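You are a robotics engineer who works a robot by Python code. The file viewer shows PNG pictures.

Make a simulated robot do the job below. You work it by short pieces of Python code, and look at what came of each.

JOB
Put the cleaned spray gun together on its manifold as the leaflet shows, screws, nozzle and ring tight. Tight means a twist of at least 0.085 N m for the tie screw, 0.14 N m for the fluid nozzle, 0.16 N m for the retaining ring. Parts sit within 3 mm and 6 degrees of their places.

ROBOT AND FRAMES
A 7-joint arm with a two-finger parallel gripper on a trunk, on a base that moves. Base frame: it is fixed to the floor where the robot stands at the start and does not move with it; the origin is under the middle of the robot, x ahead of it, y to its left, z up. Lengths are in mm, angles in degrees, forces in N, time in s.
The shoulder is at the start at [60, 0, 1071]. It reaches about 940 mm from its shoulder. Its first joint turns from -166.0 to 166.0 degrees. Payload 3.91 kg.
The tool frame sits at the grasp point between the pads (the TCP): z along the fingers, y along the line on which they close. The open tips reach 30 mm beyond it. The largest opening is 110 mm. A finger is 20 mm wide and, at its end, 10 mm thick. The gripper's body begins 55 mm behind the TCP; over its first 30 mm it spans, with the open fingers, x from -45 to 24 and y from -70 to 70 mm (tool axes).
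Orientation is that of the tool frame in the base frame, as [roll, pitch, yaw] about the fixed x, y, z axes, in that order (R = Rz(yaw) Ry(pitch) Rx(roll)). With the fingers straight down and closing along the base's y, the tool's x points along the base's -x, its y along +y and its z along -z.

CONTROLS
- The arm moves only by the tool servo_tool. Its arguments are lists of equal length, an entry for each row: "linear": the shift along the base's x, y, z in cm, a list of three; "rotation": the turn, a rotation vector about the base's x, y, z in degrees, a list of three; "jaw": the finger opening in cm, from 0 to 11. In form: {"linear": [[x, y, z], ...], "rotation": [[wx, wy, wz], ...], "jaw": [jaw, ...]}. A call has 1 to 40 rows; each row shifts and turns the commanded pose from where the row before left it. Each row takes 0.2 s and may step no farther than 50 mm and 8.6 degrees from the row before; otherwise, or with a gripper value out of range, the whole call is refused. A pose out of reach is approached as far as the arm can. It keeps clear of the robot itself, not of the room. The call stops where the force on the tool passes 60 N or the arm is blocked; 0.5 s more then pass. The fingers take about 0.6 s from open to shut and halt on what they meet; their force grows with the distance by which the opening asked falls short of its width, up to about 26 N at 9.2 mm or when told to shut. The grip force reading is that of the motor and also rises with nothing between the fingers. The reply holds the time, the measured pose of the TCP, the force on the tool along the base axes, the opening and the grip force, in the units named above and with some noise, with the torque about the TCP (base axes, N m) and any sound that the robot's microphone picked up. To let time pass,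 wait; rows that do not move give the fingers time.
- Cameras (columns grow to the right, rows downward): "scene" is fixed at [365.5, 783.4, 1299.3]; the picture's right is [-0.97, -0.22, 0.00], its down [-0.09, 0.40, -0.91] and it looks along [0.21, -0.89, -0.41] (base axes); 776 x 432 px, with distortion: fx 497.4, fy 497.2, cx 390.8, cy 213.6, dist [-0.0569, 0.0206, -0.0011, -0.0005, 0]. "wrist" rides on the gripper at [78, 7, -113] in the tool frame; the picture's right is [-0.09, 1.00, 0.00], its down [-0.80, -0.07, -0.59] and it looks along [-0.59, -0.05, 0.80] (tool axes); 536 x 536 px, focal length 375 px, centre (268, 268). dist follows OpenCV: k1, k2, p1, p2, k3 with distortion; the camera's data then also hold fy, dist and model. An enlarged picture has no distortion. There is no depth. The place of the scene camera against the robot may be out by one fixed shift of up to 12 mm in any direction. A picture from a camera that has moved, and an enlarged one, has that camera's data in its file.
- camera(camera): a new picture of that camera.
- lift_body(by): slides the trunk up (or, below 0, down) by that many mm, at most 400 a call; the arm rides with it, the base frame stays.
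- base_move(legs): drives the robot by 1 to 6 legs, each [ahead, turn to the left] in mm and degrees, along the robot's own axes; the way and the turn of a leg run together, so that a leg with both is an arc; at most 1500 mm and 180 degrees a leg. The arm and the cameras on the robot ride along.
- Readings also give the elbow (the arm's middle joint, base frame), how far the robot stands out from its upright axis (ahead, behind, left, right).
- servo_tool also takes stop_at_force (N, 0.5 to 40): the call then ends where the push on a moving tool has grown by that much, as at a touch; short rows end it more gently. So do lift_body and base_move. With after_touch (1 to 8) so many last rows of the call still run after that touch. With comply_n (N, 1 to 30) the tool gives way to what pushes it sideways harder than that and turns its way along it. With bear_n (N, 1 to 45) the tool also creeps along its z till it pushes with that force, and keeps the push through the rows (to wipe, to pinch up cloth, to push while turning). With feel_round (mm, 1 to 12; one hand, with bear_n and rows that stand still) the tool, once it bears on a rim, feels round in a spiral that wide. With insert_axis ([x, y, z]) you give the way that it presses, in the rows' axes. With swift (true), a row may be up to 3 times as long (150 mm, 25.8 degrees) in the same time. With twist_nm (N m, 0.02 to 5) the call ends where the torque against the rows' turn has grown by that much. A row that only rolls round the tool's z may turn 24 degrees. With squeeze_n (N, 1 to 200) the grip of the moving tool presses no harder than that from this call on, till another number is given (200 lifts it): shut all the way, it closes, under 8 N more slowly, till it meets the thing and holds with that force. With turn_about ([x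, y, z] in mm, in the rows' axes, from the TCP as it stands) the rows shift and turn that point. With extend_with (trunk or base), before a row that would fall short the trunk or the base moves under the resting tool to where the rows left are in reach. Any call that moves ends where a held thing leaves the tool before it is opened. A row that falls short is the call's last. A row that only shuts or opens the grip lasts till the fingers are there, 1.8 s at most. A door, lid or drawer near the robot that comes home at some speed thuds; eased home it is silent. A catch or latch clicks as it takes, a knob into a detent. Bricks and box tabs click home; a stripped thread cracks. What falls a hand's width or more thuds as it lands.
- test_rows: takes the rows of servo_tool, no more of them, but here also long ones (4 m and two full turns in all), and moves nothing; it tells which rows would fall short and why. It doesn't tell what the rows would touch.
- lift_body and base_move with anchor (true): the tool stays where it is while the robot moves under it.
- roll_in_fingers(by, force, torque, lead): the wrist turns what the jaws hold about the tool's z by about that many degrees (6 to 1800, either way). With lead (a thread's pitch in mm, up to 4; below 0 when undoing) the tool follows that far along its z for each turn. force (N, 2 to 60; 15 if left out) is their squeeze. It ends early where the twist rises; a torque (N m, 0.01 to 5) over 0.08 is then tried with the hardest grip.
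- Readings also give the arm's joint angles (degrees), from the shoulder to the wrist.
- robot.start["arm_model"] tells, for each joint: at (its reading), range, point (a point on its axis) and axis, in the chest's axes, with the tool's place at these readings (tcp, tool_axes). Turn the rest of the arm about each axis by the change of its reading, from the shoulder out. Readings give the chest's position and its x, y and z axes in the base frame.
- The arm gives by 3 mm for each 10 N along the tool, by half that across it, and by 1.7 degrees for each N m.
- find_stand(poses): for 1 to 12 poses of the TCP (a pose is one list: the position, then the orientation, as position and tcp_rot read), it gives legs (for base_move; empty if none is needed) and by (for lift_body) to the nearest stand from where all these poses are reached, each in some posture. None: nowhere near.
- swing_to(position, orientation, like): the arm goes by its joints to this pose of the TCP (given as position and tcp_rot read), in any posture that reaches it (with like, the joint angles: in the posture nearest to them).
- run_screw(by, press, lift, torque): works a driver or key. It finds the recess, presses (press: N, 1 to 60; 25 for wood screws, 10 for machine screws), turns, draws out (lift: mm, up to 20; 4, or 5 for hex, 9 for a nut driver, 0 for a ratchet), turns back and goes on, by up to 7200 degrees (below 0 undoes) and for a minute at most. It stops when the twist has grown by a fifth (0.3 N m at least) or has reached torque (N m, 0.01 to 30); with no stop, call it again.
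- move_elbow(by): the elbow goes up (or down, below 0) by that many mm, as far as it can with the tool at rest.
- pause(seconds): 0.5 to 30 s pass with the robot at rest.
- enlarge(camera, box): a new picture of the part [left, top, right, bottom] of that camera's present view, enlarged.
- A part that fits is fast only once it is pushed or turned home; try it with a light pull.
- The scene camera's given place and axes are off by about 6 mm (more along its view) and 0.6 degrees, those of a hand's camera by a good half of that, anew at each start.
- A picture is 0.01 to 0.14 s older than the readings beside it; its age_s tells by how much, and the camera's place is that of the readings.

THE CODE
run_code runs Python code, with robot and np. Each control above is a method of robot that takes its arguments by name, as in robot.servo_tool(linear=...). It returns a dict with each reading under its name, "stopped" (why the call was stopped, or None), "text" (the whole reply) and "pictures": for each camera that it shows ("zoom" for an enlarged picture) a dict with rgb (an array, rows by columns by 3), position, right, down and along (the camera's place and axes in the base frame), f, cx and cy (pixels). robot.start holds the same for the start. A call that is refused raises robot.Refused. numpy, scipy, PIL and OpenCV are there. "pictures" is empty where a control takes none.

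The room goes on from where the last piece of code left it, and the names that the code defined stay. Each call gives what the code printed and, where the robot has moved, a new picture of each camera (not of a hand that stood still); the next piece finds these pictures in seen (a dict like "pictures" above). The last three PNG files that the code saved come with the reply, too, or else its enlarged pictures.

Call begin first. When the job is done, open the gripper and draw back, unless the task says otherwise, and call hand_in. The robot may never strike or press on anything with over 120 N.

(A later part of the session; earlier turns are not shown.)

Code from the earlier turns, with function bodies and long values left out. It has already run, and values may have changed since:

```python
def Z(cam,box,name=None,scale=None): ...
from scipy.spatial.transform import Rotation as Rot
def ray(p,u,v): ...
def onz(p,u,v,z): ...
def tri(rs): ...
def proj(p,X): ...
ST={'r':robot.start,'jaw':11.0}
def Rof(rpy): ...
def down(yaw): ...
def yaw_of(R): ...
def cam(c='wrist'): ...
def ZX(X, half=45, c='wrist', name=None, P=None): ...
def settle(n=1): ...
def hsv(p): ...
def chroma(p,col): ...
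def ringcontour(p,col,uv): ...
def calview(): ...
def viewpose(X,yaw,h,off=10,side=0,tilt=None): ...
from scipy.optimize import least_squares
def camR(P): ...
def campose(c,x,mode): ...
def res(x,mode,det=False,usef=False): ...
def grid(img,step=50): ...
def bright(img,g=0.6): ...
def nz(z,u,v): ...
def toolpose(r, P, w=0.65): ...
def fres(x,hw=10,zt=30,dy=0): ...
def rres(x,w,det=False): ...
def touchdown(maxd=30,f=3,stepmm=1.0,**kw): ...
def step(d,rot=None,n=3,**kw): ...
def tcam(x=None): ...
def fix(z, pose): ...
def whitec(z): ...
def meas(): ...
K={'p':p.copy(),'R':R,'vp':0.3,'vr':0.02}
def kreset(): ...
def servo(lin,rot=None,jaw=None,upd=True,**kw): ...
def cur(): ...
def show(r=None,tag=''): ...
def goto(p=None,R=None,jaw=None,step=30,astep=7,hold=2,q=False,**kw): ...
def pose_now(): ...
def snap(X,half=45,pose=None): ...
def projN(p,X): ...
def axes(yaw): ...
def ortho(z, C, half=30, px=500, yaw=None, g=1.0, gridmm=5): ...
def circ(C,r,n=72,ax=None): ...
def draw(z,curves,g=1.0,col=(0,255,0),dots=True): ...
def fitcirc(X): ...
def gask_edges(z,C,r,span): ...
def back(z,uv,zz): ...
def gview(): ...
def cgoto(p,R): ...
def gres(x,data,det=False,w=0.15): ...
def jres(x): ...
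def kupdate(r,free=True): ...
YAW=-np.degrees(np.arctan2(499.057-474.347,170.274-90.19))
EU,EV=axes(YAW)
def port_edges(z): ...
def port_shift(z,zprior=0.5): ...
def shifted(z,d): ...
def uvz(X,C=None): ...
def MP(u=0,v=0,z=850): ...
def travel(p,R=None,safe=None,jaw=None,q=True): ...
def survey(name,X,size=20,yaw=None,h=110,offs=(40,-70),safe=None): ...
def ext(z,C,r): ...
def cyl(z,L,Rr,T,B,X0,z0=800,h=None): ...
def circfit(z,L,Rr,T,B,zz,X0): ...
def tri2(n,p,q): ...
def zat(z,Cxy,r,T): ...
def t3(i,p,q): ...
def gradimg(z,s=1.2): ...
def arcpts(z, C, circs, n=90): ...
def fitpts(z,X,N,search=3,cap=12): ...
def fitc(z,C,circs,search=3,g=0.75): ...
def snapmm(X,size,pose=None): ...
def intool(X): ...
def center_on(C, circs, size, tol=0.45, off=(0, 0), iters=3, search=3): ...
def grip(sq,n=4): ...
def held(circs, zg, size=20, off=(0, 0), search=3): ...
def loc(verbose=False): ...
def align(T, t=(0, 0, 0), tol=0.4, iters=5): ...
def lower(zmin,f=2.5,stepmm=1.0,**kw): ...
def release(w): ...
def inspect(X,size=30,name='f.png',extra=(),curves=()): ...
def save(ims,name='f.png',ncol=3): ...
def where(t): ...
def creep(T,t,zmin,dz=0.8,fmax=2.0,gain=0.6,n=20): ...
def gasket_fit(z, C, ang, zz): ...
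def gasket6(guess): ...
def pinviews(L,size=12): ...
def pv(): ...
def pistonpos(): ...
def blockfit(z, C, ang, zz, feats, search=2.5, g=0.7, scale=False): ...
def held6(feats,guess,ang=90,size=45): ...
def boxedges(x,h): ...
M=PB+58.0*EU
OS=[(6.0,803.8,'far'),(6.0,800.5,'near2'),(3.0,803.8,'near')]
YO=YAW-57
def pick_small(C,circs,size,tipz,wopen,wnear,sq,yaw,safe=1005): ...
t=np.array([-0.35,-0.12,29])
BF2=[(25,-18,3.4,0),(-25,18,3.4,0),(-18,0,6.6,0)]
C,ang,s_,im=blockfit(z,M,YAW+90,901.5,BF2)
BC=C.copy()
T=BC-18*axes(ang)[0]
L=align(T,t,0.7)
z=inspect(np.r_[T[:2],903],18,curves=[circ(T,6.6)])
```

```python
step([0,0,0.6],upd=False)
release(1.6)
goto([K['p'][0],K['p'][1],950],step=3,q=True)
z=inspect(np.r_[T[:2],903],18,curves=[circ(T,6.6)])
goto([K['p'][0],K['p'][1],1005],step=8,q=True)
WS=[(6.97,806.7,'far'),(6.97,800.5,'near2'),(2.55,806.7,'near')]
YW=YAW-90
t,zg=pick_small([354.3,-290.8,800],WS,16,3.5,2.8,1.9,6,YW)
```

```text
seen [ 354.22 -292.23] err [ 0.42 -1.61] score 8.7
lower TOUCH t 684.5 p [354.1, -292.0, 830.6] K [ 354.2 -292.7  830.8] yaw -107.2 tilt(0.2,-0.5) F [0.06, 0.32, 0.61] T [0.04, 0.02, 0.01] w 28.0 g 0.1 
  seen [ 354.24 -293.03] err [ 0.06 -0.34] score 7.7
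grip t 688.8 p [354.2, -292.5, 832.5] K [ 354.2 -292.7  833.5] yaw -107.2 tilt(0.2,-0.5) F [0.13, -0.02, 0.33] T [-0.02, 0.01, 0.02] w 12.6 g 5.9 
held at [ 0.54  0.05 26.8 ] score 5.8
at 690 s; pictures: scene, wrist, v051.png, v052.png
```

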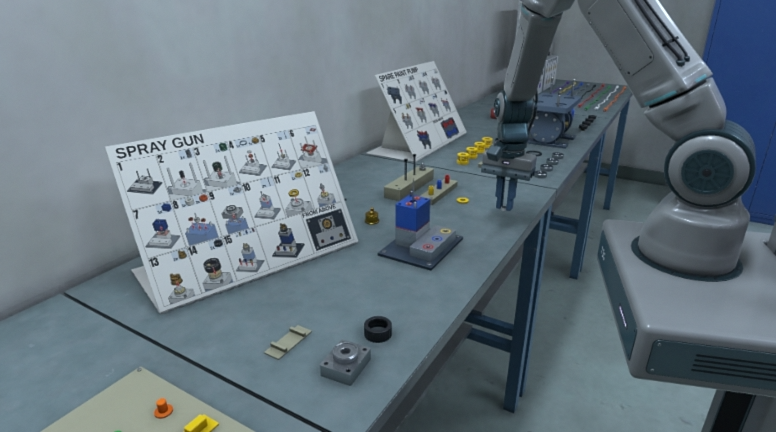

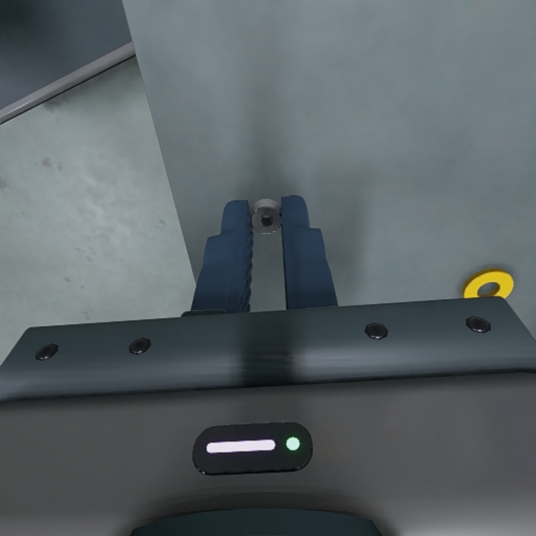

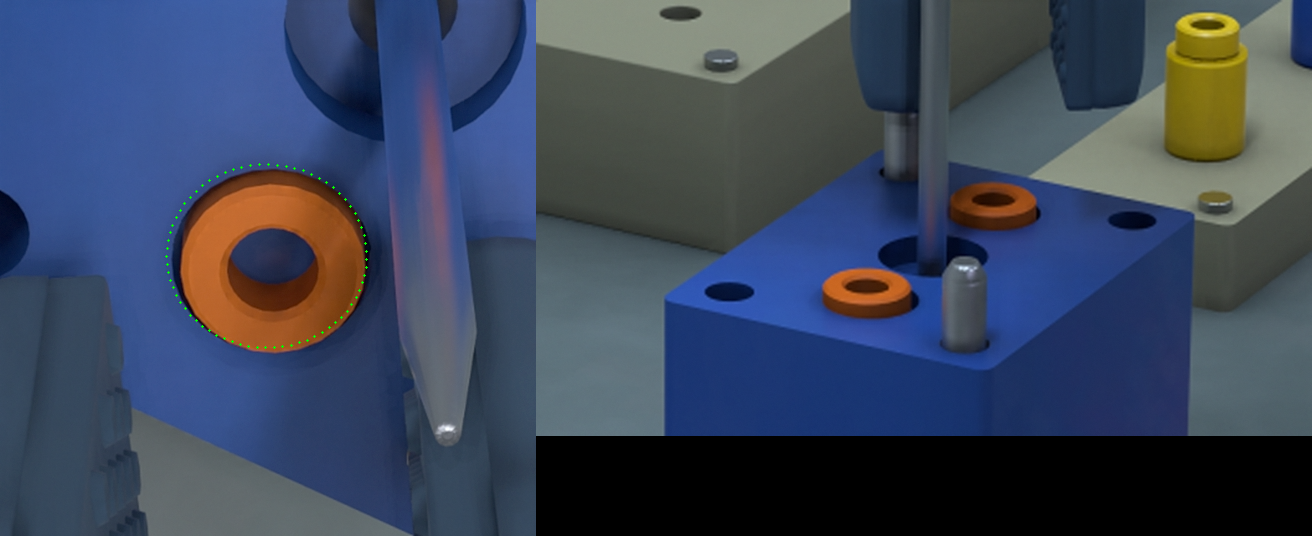

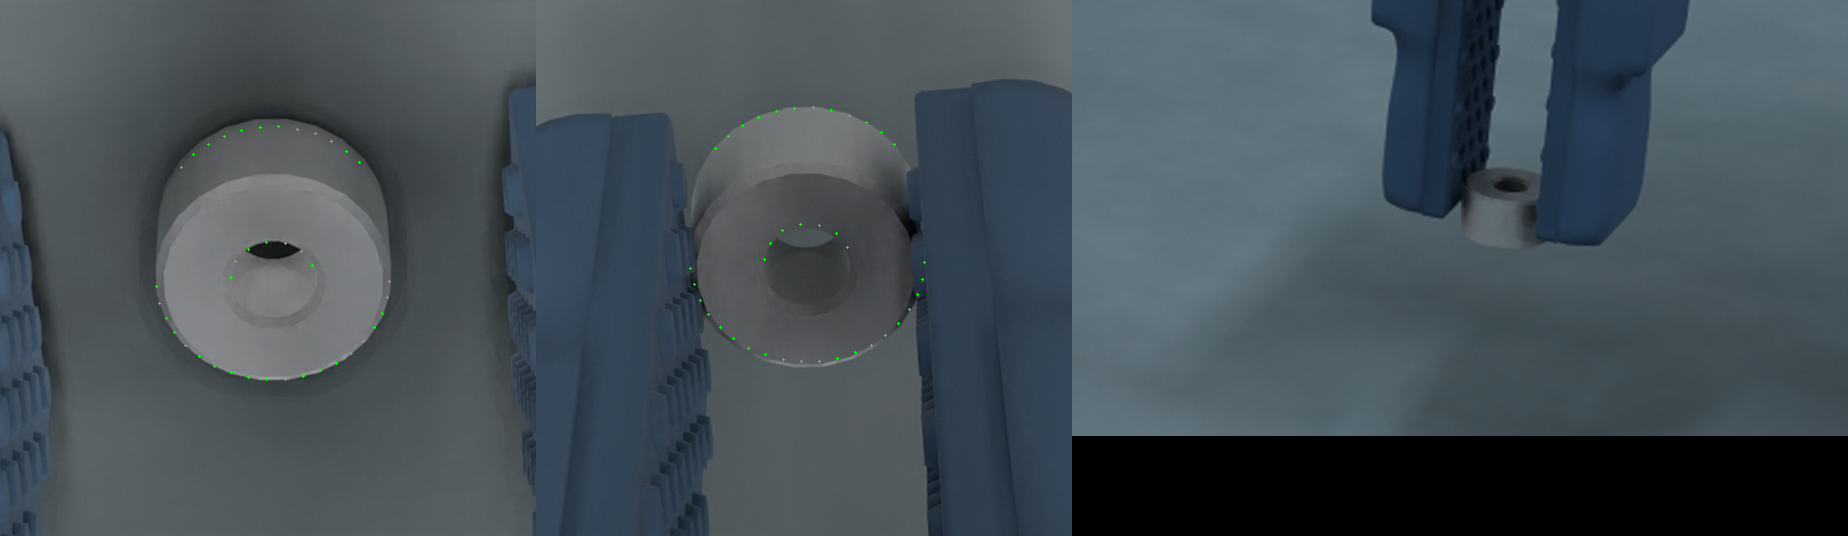

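```python
t=np.array([0.4,0.0,30])
travel([M[0],M[1],1010],down(YW),safe=1010)
L=loc(True); z=snapmm(MP(z=925),45,L)
im=draw(z,[np.array([MP(z=zz) for zz in range(902,956,2)])],0.8)
T=MP(0,-0.2)
goto([K['p'][0],K['p'][1],992],step=8,q=True)
L=align(T,t,0.5)
z=snapmm(MP(z=955),15,L)
save([im,draw(z,[np.array([MP(z=zz) for zz in range(932,956,2)])],0.8),grid(ZX(MP(z=955),12,'scene')['rgb'])])
```

```text
loc [ 0.13  1.08  0.16  1.44 -0.06] 3 0.034
  loc [-0.41  0.98 -0.22  1.44  0.01] 3 0.029
  err uv [ 0.05 -1.59] z 991.4 yaw -90.01
  loc [-0.45  1.27 -0.26  1.44  0.01] 3 0.029
  err uv [ 0.13 -0.26] z 991.4 yaw -90.01
at 695 s; pictures: scene, wrist, v053.png
```

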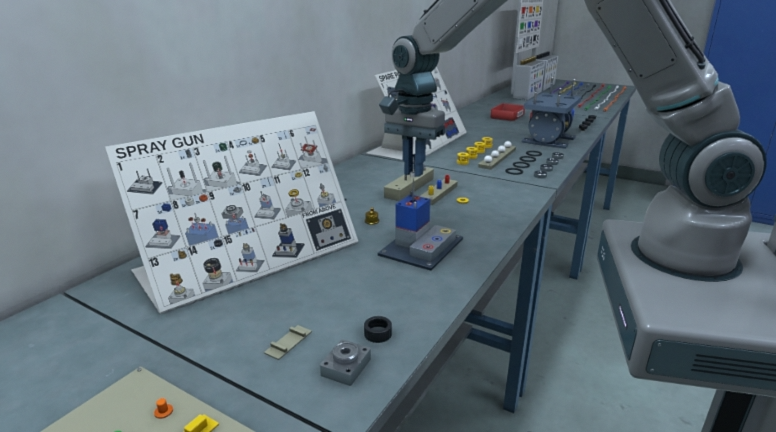

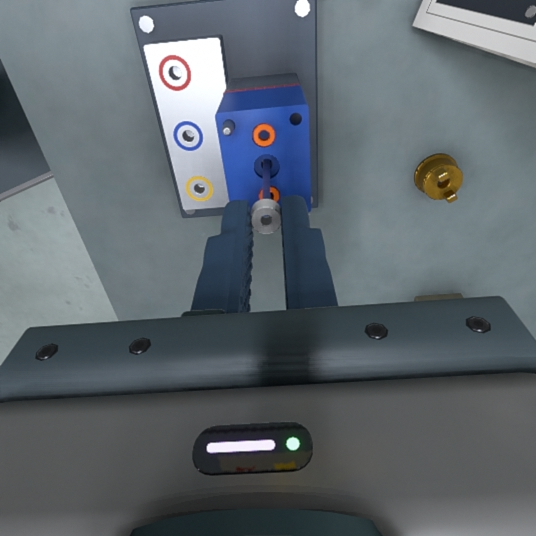

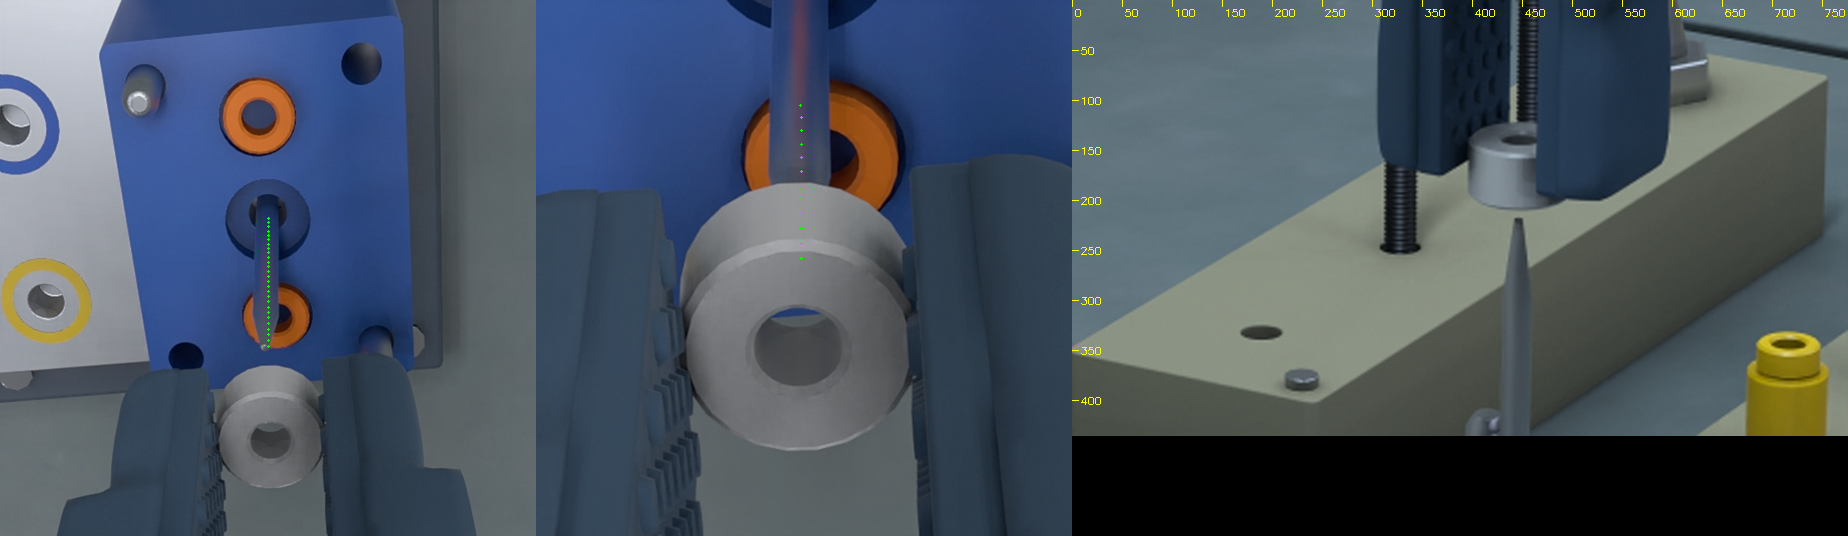

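```python
T=MP(-0.15,-0.25)
creep(T,t,972,2.0,0.8,gain=0.5)
z=snapmm(MP(z=945),18,loc()); im=bright(z['rgb'],0.7)
if ST['r']['mean force'][2]<0.8:
    creep(T,t,938,3.0,0.8,gain=0.5)
z=inspect(MP(z=905),18,extra=[im],curves=[circ(BC,7.55)])
```

```text
[-0.02 -0.31] z 991.4 K 991.6 [0.08, 0.01, 0.15]
   [-0.03 -0.35] z 990.3 K 989.6 [-0.06, -0.11, -0.22]
   [-0.59  0.46] z 988.1 K 987.6 [0.16, -0.04, -0.04]
   [-0.11 -0.54] z 986.0 K 985.6 [0.1, -0.07, -0.25]
   [ 0.67 -0.03] z 983.9 K 983.6 [0.3, 0.34, 0.35]
   [-0.17 -0.57] z 981.7 K 981.6 [0.02, 0.01, 0.18]
   [0.13 0.74] z 979.6 K 979.6 [-0.01, 0.16, -0.03]
   [-0.02  0.44] z 977.4 K 977.6 [-0.05, -0.12, 0.1]
   [-0.05  0.43] z 976.0 K 975.6 [0.12, -0.01, -0.24]
   [-0.09  0.1 ] z 973.4 K 973.6 [0.41, 0.0, -0.03]
   [-0.11  0.06] z 972.3 K 972.0 [-0.12, 0.23, -0.14]
   [-0.11  0.06] z 972.3 K 972.0 [-0.12, 0.23, -0.14]
   [-0.17  0.05] z 969.1 K 969.0 [-0.06, 0.1, 0.25]
   [-0.16  0.02] z 966.0 K 966.0 [0.37, 0.29, -0.35]
   [-0.11 -0.04] z 962.9 K 963.0 [-0.01, 0.14, 0.1]
   [-0.18 -0.14] z 960.3 K 960.0 [-0.37, -0.16, 0.01]
   [0.5  0.16] z 956.8 K 957.0 [0.26, 0.19, -0.24]
   [-0.71 -0.51] z 954.3 K 954.0 [-0.04, 0.16, -0.09]
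   [ 0.27 -0.06] z 951.1 K 951.0 [0.09, 0.06, -0.31]
   [ 0.27 -0.13] z 947.9 K 948.0 [0.14, -0.16, 0.19]
   [ 0.27 -0.21] z 944.8 K 945.0 [-0.04, 0.12, -0.21]
   [ 0.05 -0.3 ] z 942.4 K 942.0 [0.06, 0.37, -0.09]
   [-0.55  0.54] z 939.3 K 939.0 [-0.16, 0.02, 0.02]
   [-0.02 -0.42] z 938.2 K 938.0 [0.13, -0.05, 0.19]
at 715 s; pictures: scene, wrist, v054.png
```

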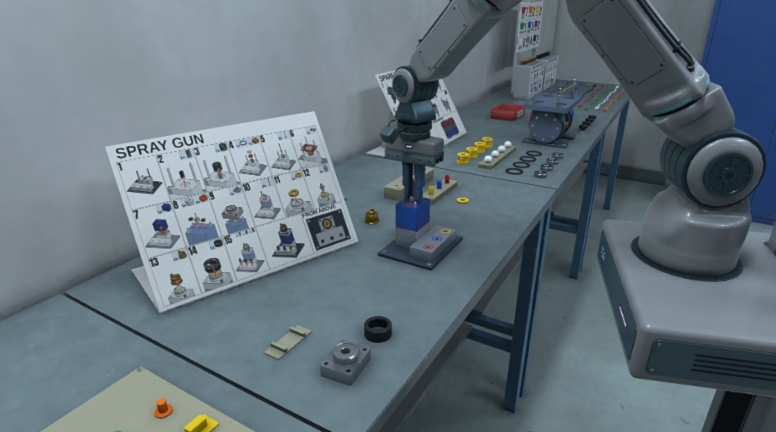

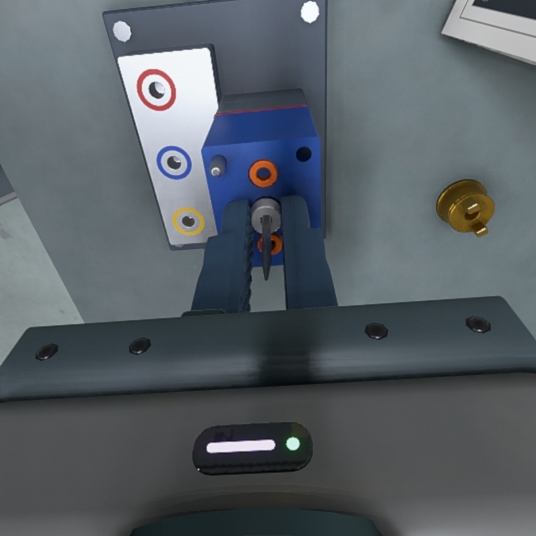

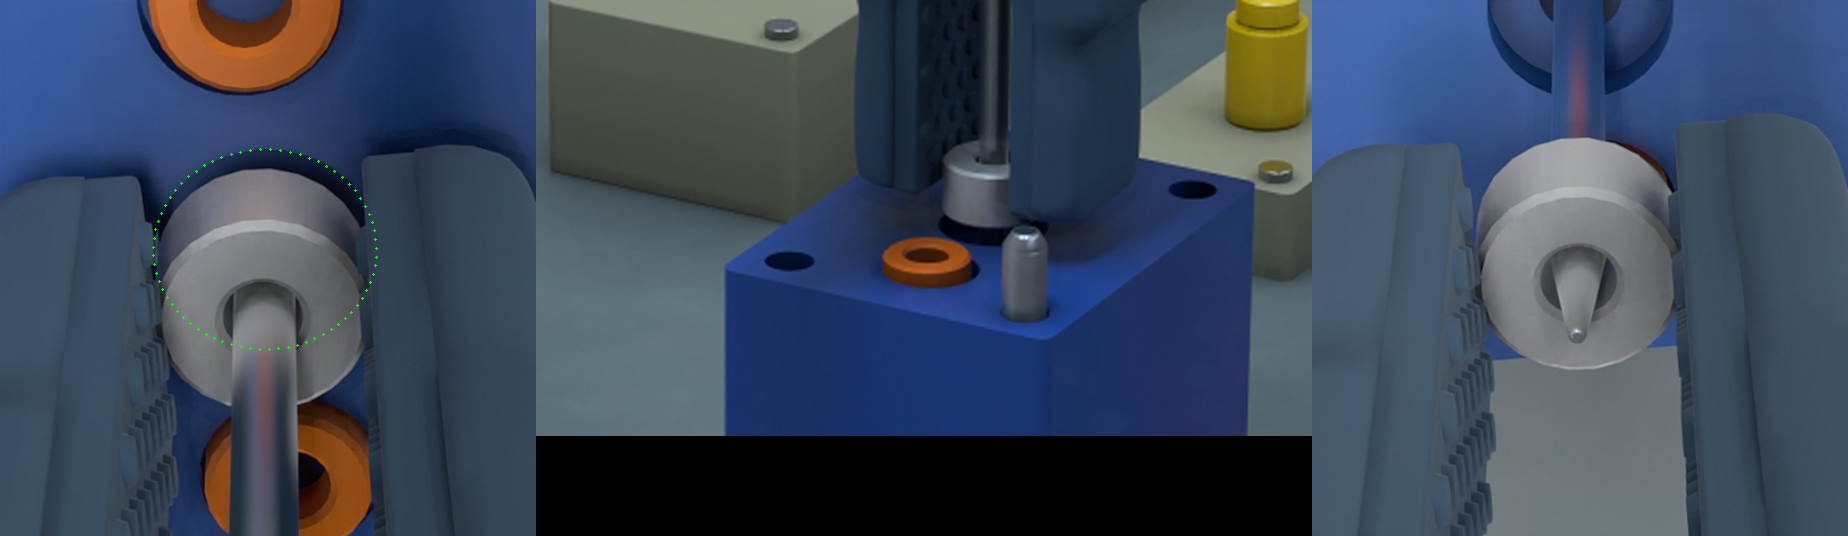

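```python
creep(MP(-0.05,-0.3),t,930.8,0.8,0.8,gain=0.5)
z=inspect(MP(z=905),18,curves=[circ(BC,7.55)])
if K['p'][2]<933.2:
    step([0,0,0.5],upd=False)
    release(1.9)
    goto([K['p'][0],K['p'][1],1005],step=8,q=True)
    z=inspect(MP(z=905),40)
```

```text
[ 0.08 -0.47] z 938.2 K 938.0 [0.13, -0.05, 0.19]
   [ 0.04 -0.48] z 937.1 K 937.2 [0.07, 0.11, 0.23]
   [0.38 0.8 ] z 936.0 K 936.4 [-0.54, 0.15, -0.43]
   [-0.03 -0.7 ] z 935.8 K 935.6 [0.1, 0.24, -0.53]
   [0.31 0.66] z 934.7 K 934.8 [0.02, 0.03, -0.17]
   [-0.6   0.03] z 934.6 K 934.0 [-0.02, 0.03, -0.55]
   [0.22 0.5 ] z 933.5 K 933.2 [-0.04, -0.2, -0.02]
   [0.2  0.48] z 932.4 K 932.4 [0.04, -0.08, -0.15]
   [-0.21 -0.94] z 932.3 K 931.6 [-0.08, -0.34, 0.21]
   [ 0.27 -0.68] z 931.9 K 930.8 [1.37, 0.21, 2.57]
at 728 s; pictures: scene, wrist, v055.png, v056.png
```

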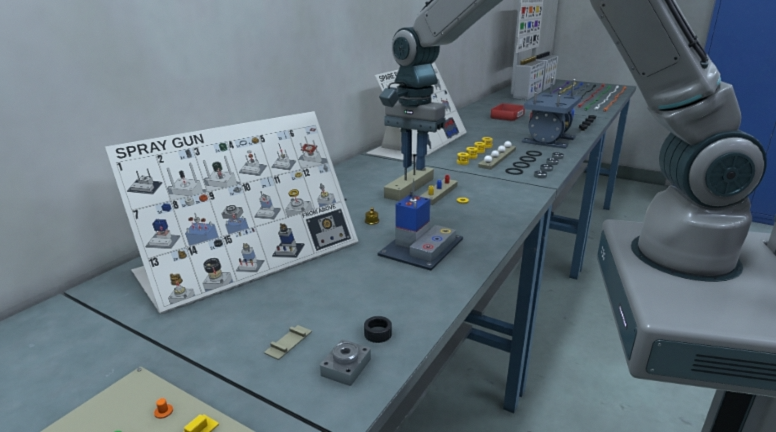

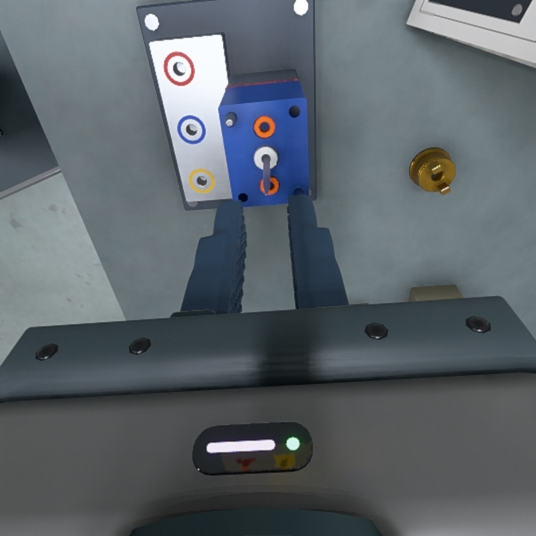

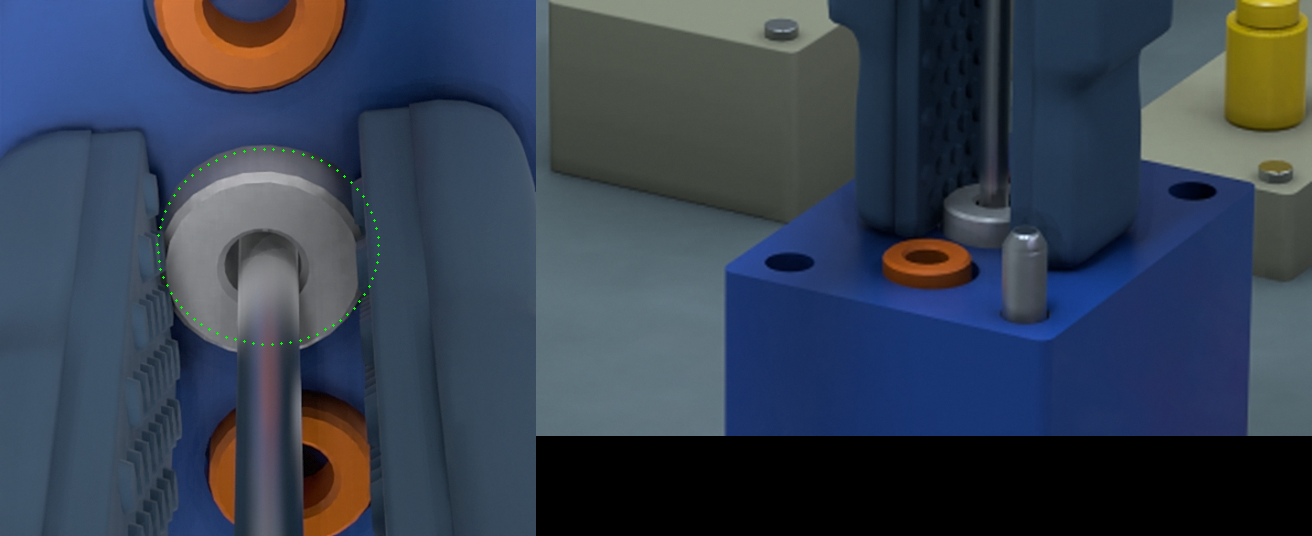

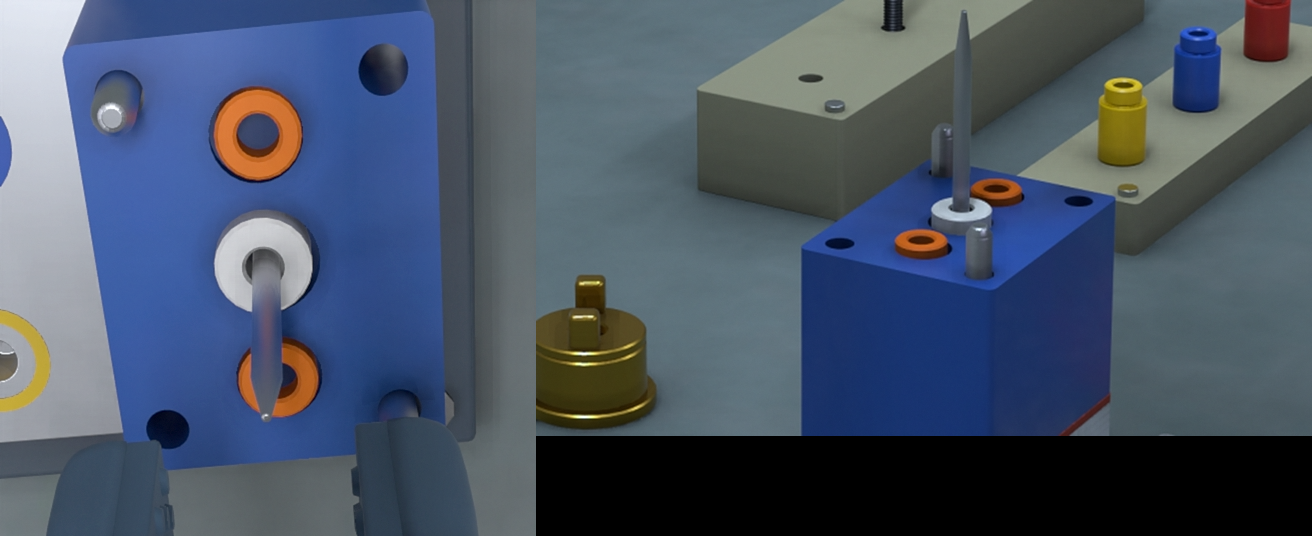

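```python
HF=[(sa*25,sb*18,3.4,0) for sa in(-1,1) for sb in(-1,1)]
C=np.array([562.6,254.8,820]); ang=78.84
travel([C[0],C[1],900],down(ang-90),safe=1005,jaw=8.5)
z=snapmm(C,45); C,ang,s_,im=blockfit(z,C,ang,820,HF)
goto([C[0],C[1],833.5],down(ang-90),step=12)
z=snapmm(C,45); C,ang,s_,im2=blockfit(z,C,ang,820,HF); print(intool(C))
save([im,im2,grid(bright(z['rgb'],0.7))])
```

```text
block [562.928 254.285  78.786   1.   ] res 0.04
 t 733.7 p [562.8, 255.5, 834.8] K [562.8 254.5 834.3] yaw -11.3 tilt(-0.1,-0.2) F [0.03, 0.15, -0.44] T [0.01, -0.02, 0.0] w 85.2 g 0.0 
  block [561.94  254.244  78.793   0.998] res 0.07
[ 0.813 -0.432 14.258]
at 734 s; pictures: scene, wrist, v057.png
```

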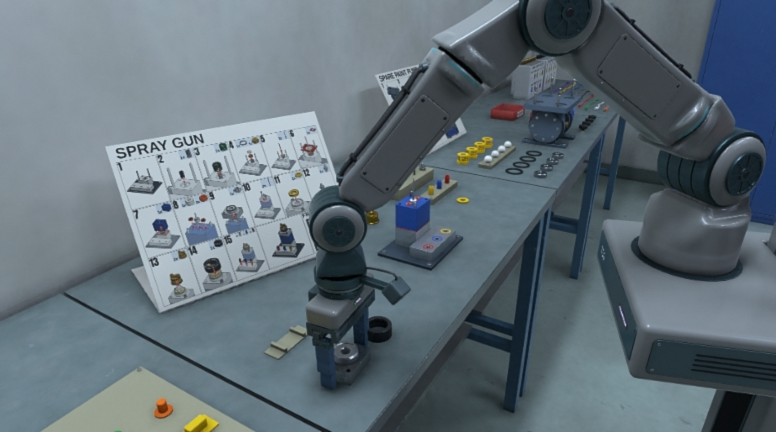

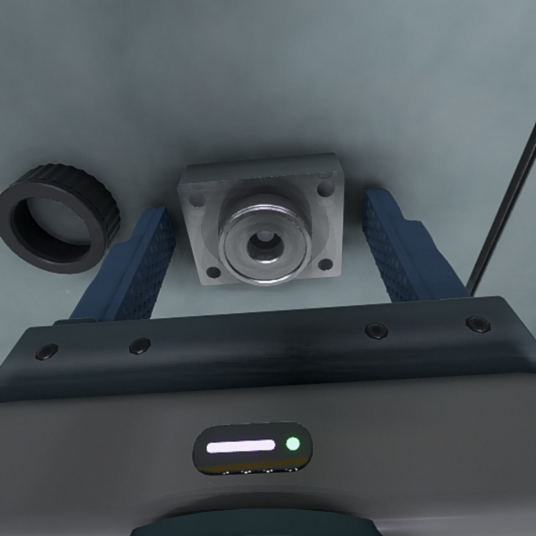

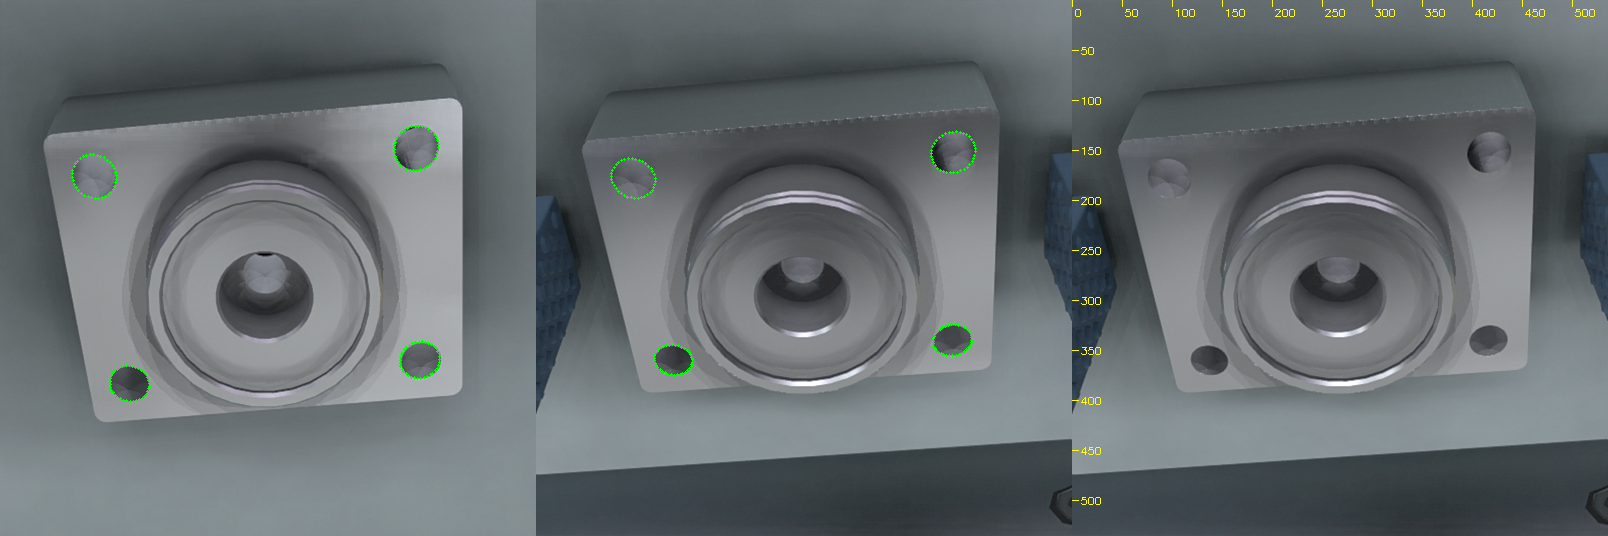

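```python
def circ_known(z,C,L_,R_,T_,B_):
    s=least_squares(lambda x:np.array(ext(z,[C[0],C[1],x[0]],x[1]))-[L_,R_,T_,B_],[C[2]+10,10]); return s.x.round(2),s.fun.round(1)
print('boss',circ_known(z,C,149,381,192,393),'recess',circ_known(z,C,162,368,210,380),'hole',circ_known(z,C,218,314,256,338))
step(K['R'].apply([0.6,-0.3,0]),upd=False)
servo([[0,0,0]]*3,jaw=7.0)
grip(200); zg=K['p'][2]
goto([K['p'][0],K['p'][1],zg+10],step=3,q=True)
goto([K['p'][0],K['p'][1],zg+60],step=12)
tt,Rt,im,z,x=held6(HF,[0.2,0,14.4])
save([im,draw(z,boxedges(x,20),0.7)])
```

```text
boss (array([830.78,  18.49]), array([-0.7,  2.7,  1.9, -2.1])) recess (array([831.03,  16.09]), array([ 1.5,  0.5, -0.6,  0.7])) hole (array([830.35,   7.65]), array([-0.4,  0.5,  0.5, -0.5]))
grip t 738.5 p [562.6, 254.5, 835.2] K [562.2 254.4 834.3] yaw -10.8 tilt(0.2,-0.1) F [0.83, -0.47, 0.53] T [-0.03, -0.13, -0.03] w 63.7 g 26.4 
 t 741.3 p [562.6, 253.9, 893.3] K [562.2 254.4 894.3] yaw -10.8 tilt(0.2,-0.1) F [0.15, 0.14, -4.87] T [0.0, 0.03, -0.02] w 63.7 g 26.0 
  block [-0.036 -0.143 89.791  1.   ] res 0.25
in tool [ 0.05 -0.19 14.18] tilt [0.33 0.37] ang 89.8 res px 0.1
at 741 s; pictures: scene, wrist, v058.png
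```

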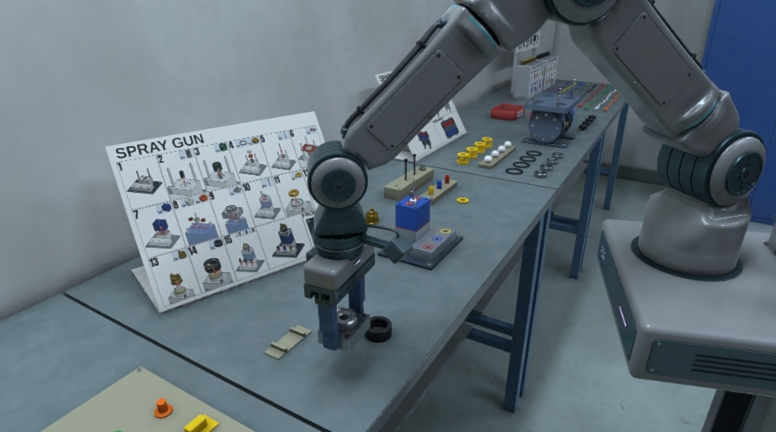

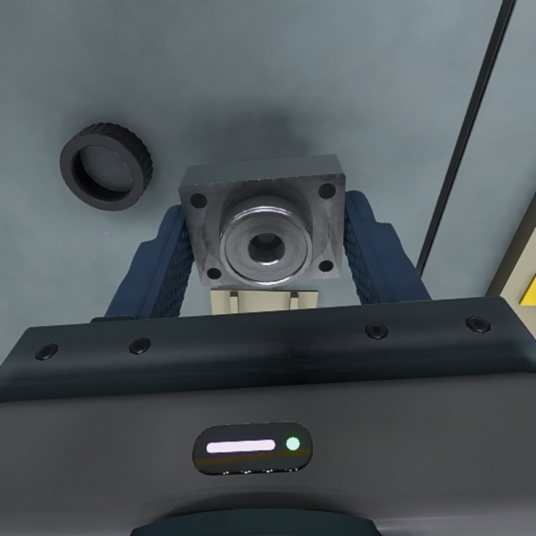

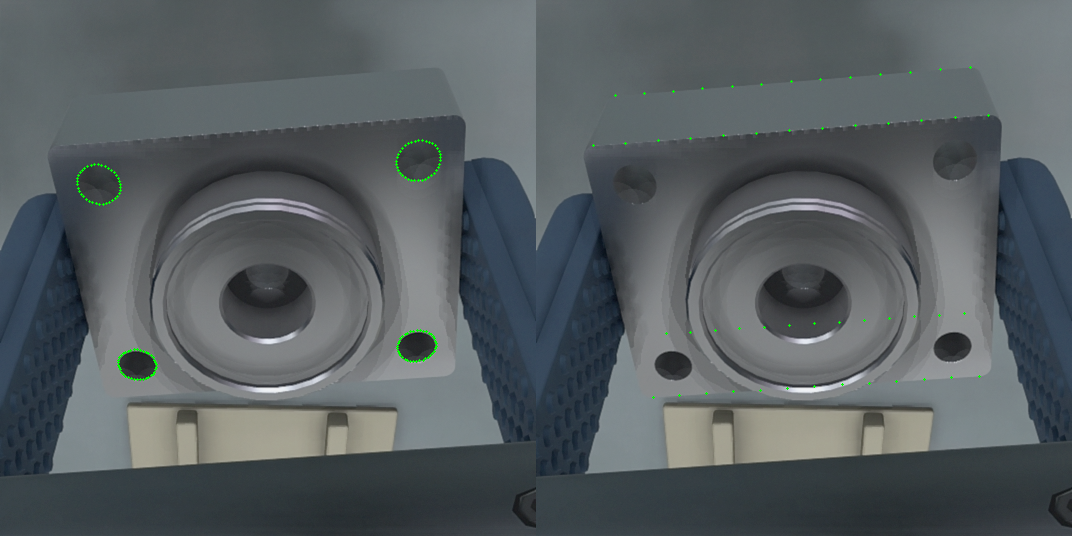

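```python
th=np.array([0.1,-0.1,34.2])
travel([M[0],M[1],1012],down(YAW+0.2),safe=1012)
L=align(M,th,0.7)
dy=yaw_of(L[1])-YAW-0.2; step([0,0,0],[0,0,-dy],upd=False); K['R']=down(YAW+0.2)
goto([K['p'][0],K['p'][1],992],step=8,q=True)
L=align(M,th,0.5)
creep(M,th,953,3.0,-3.5,gain=0.5)
z=inspect(MP(z=925),45)
```

```text
loc [ 0.92  0.43 -0.89  1.42  0.29] 3 0.032
  err uv [-0.65 -0.58] z 1011.1 yaw 0.49
  loc [ 1.08  0.5  -0.72  1.42  0.29] 3 0.029
  err uv [-0.14 -0.11] z 1011.3 yaw 0.49
  loc [-0.   -0.14 -1.16  1.42 -0.22] 3 0.032
  err uv [0.71 0.82] z 990.8 yaw -0.02
  loc [ 0.5  -0.35 -0.95  1.42 -0.21] 3 0.033
  err uv [-0.54  0.05] z 991.0 yaw -0.01
  loc [ 1.02  0.41 -0.82  1.42 -0.21] 3 0.029
  err uv [-0.28 -0.88] z 991.2 yaw -0.01
  loc [ 0.73  0.59 -0.73  1.42 -0.22] 3 0.032
  err uv [ 0.25 -0.35] z 991.3 yaw -0.02
   [ 0.25 -0.35] z 991.3 K 992.0 [-0.21, 0.14, -5.55]
   [-0.63  0.48] z 988.2 K 989.0 [0.23, 0.24, -5.1]
   [ 0.48 -0.05] z 985.3 K 986.0 [0.04, -0.09, -5.38]
   [ 0.04 -0.08] z 981.8 K 983.0 [-0.11, 0.2, -5.09]
   [-0.23 -0.14] z 978.9 K 980.0 [0.25, 0.04, -5.28]
   [0.28 0.32] z 975.9 K 977.0 [0.16, -0.11, -5.85]
   [-0.02  0.25] z 973.0 K 974.0 [-0.31, -0.1, -5.75]
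   [-0.3   0.15] z 970.1 K 971.0 [-0.04, -0.33, -5.17]
   [ 0.8  -0.23] z 967.2 K 968.0 [-0.27, 0.39, -5.68]
   [ 0.14 -0.37] z 964.2 K 965.0 [0.1, -0.35, -5.13]
   [-0.17 -0.42] z 961.3 K 962.0 [-0.3, -0.1, -5.63]
   [0.28 0.02] z 957.7 K 959.0 [0.0, -0.11, -5.77]
   [ 0.06 -0.03] z 954.8 K 956.0 [0.25, 0.09, -5.57]
   [-0.16 -0.08] z 951.8 K 953.0 [-0.13, 0.19, -5.43]
at 763 s; pictures: scene, wrist, v059.png
```

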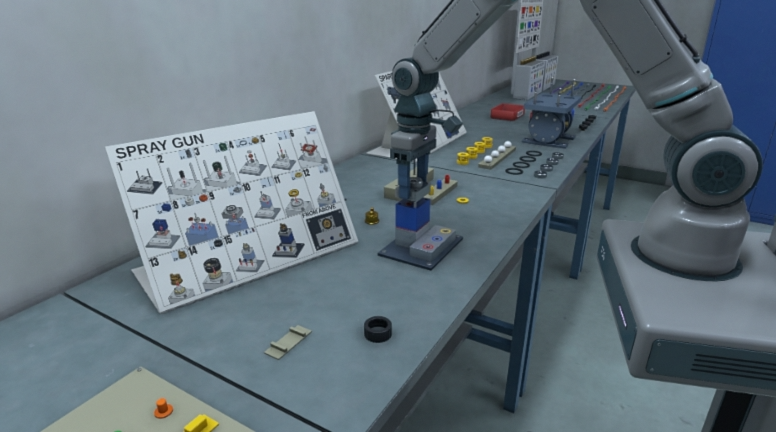

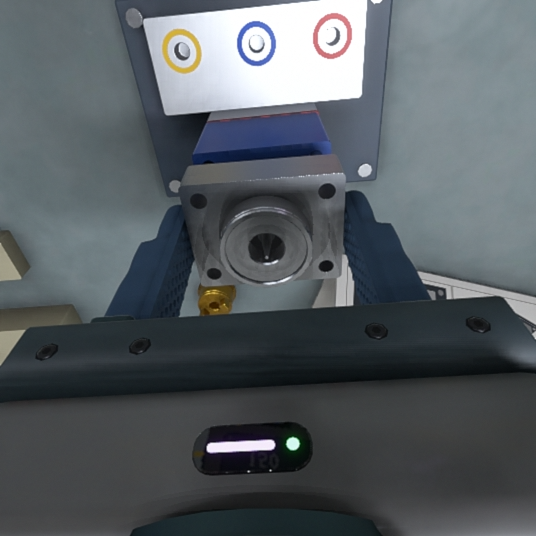

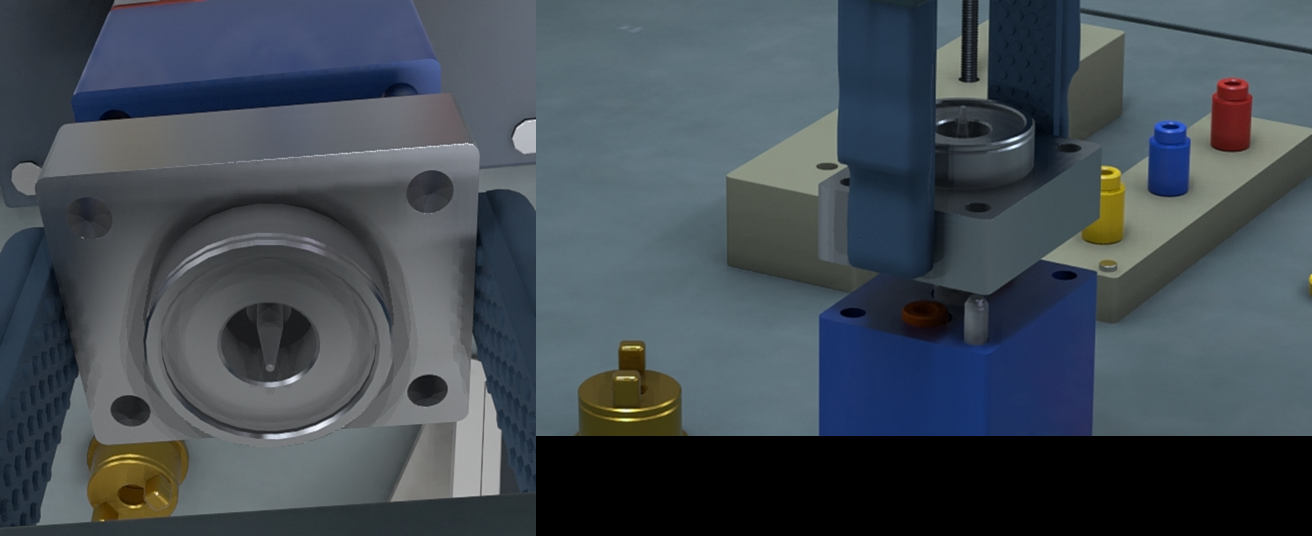

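```python
creep(MP(0,-0.1),th,933.5,1.0,-2.5,gain=0.4,n=25)
z=inspect(MP(z=910),40)
```

```text
[-0.16 -0.18] z 951.8 K 953.0 [-0.13, 0.19, -5.43]
   [0.12 0.2 ] z 951.0 K 952.0 [-0.2, 0.2, -5.28]
   [-0.2   0.16] z 950.0 K 951.0 [0.25, -0.07, -5.33]
   [-0.51  0.08] z 949.0 K 950.0 [-0.08, 0.25, -5.48]
   [ 0.28 -0.3 ] z 948.1 K 949.0 [0.07, -0.04, -5.53]
   [-0.02 -0.27] z 947.1 K 948.0 [-0.01, -0.01, -5.38]
   [0.11 0.13] z 945.9 K 947.0 [0.19, 0.07, -5.41]
   [-0.39  0.08] z 944.9 K 946.0 [0.1, -0.08, -5.28]
   [-0.14  0.17] z 944.1 K 945.0 [0.35, 0.6, -5.17]
   [-0.47  0.19] z 943.2 K 944.0 [-0.2, -0.26, -5.04]
   [ 0.09 -0.1 ] z 942.1 K 943.0 [1.06, -0.74, -5.76]
   [-0.03 -0.25] z 941.3 K 942.0 [-0.09, -0.21, -5.23]
   [-0.08  0.13] z 939.6 K 941.0 [0.32, 0.13, -5.75]
   [ 0.1  -0.21] z 938.5 K 940.0 [0.39, -0.33, -5.57]
   [ 0.08 -0.2 ] z 938.5 K 939.0 [1.43, -0.66, -5.21]
   [ 0.04 -0.04] z 937.8 K 938.0 [1.64, -0.02, -4.05]
   [-0.05  0.04] z 937.0 K 937.0 [1.95, 0.25, -1.91]
at 778 s; pictures: scene, wrist, v060.png
```

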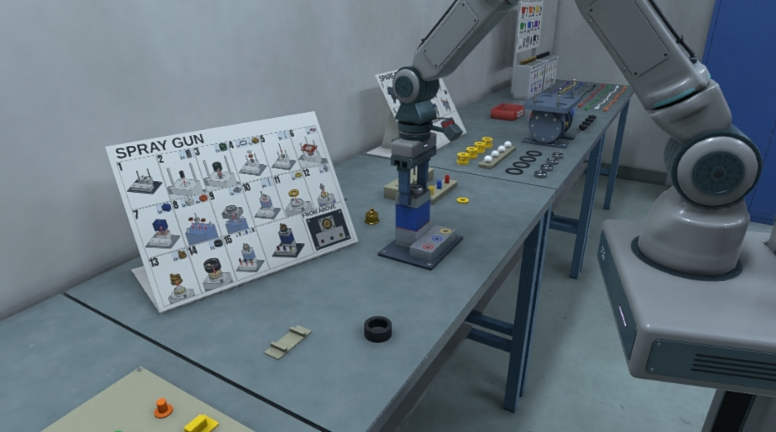

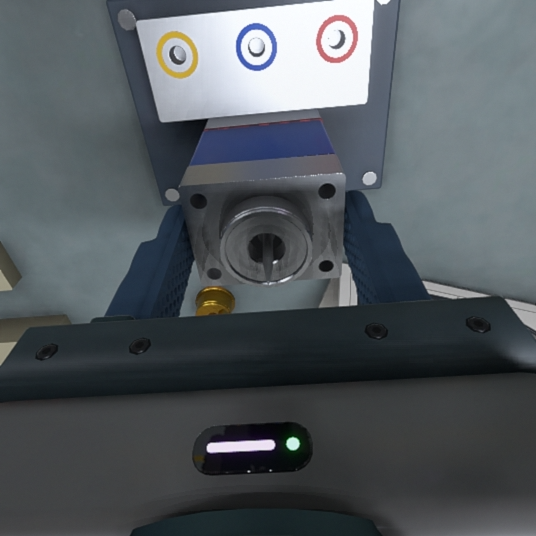

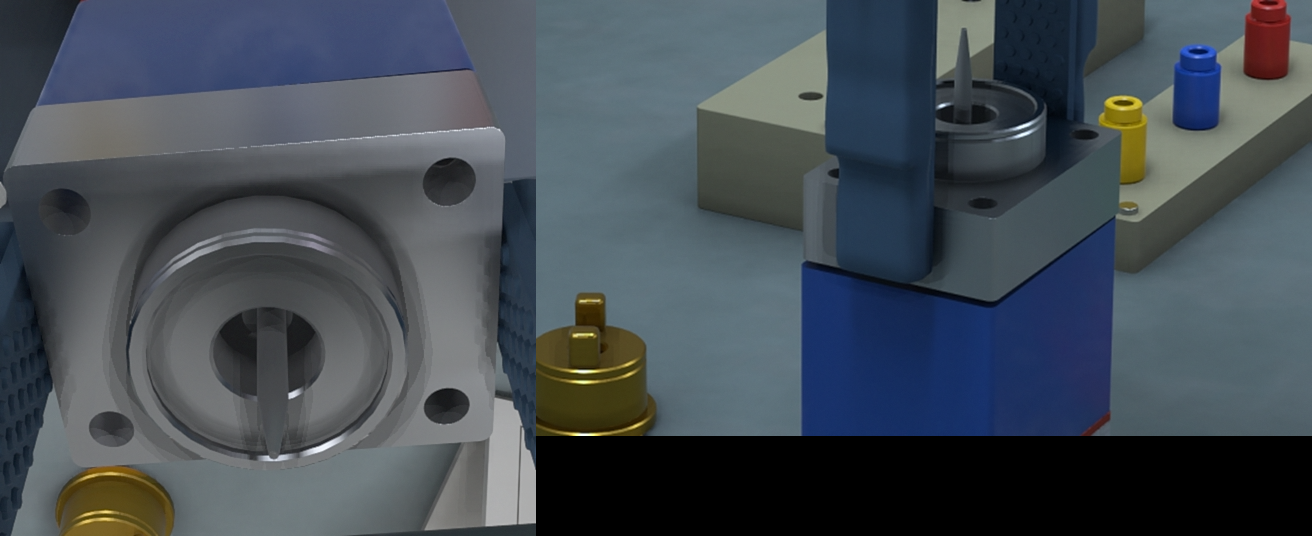

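```python
r=step(0.8*EU+[0,0,0.5],upd=False); print(where(th),r['mean force'])
for i in range(5):
    r=step([0,0,-0.8],upd=False); print(where(th),r['mean force'],r['ft_torque'])
    if r['mean force'][2]>2: break
sc=ZX(MP(z=900),16,'scene'); save([sc['rgb']])
```

```text
[ -0.15  -0.16 937.2 ] [0.39, -0.21, -1.95]
[ -0.09  -0.17 937.22] [0.05, 0.41, -2.17] [0.04, 0.02, 0.0]
[  0.17   0.05 936.95] [-0.38, -0.16, -0.72] [0.06, -0.06, 0.0]
[  0.3    0.34 936.63] [0.08, 0.02, 1.38] [-0.16, 0.01, -0.03]
[  0.01  -0.46 935.69] [-0.03, 0.02, 0.14] [-0.15, -0.01, -0.03]
[  0.02  -0.45 935.68] [-0.2, 0.35, 2.57] [-0.11, 0.03, 0.01]
at 783 s; pictures: scene, wrist, v061.png
```

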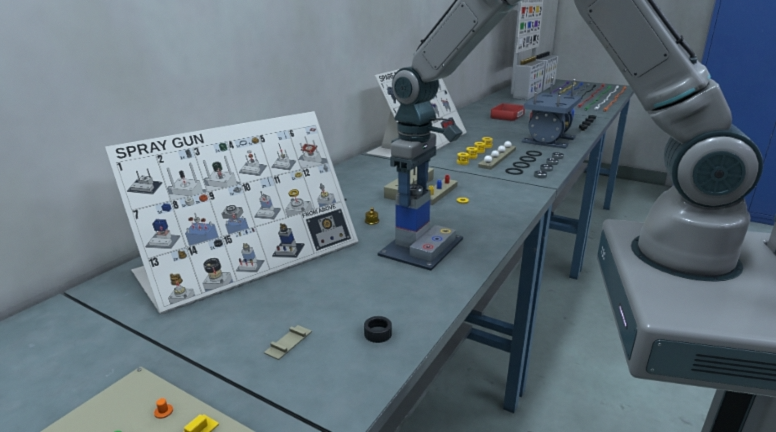

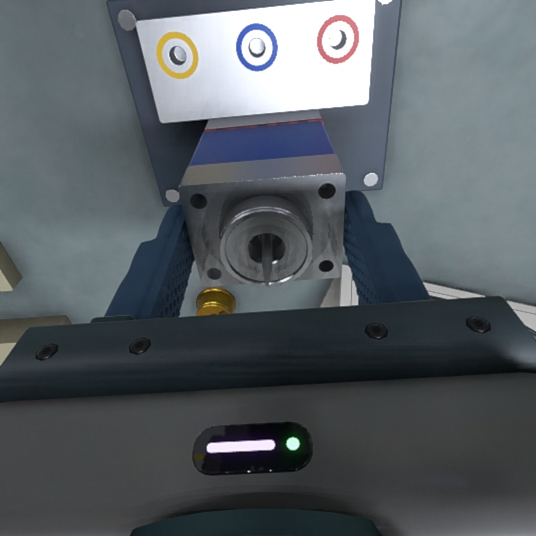

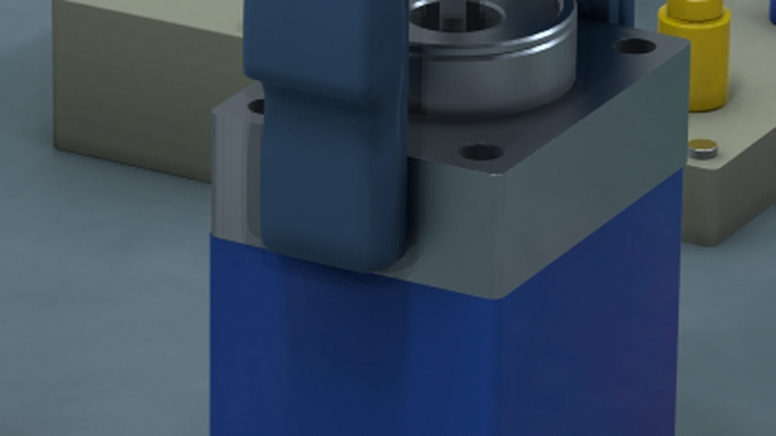

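```python
step([0,0,1.5],upd=False)
release(8.0)
goto([K['p'][0],K['p'][1],1005],step=12,q=True)
L=loc(); z=snapmm(MP(z=921.5),45,L); C,ang,s_,im=blockfit(z,M,YAW+90,921.5,HF); print(uvz(C,M),ang-YAW-90,s_)
HC=C.copy(); HANG=ang
save([im,ZX(MP(z=890),32,'scene')['rgb']])
SH=[MP(-18,-25,921.5),MP(18,25,921.5)]
ims=[]
Rn=down(YAW)*Rot.from_rotvec([0,20,0],degrees=True)
print(Rn.apply(tcam()[1].apply([0,0,1])))
for X in SH:
    camp=X+[0,0,215]; p=camp-Rn.apply(tcam()[0])
    goto(p,Rn,q=True); print(p)
    for k in range(2):
        L=loc(); cp=L[0]+L[1].apply(tcam()[0]); d=X-cp; d[2]=0
        if k==0: step(d,upd=False)
    print(d)
    z=snap(X,10,L); ims.append(draw(z,[circ(X,3.4,24)],0.5))
save(ims)
```

```text
block [ 541.965 -147.746   72.667    1.   ] res 0.17
[ -0.04  -0.41 921.5 ] -0.18522633841222103 1.0002145789439318
[ 0.257 -0.128 -0.958]
[ 550.11  -183.238  996.26 ]
[-0.223 -0.4    0.   ]
[ 599.252 -146.075  996.26 ]
[-0.686  0.412  0.   ]
at 793 s; pictures: scene, wrist, v062.png, v063.png
```

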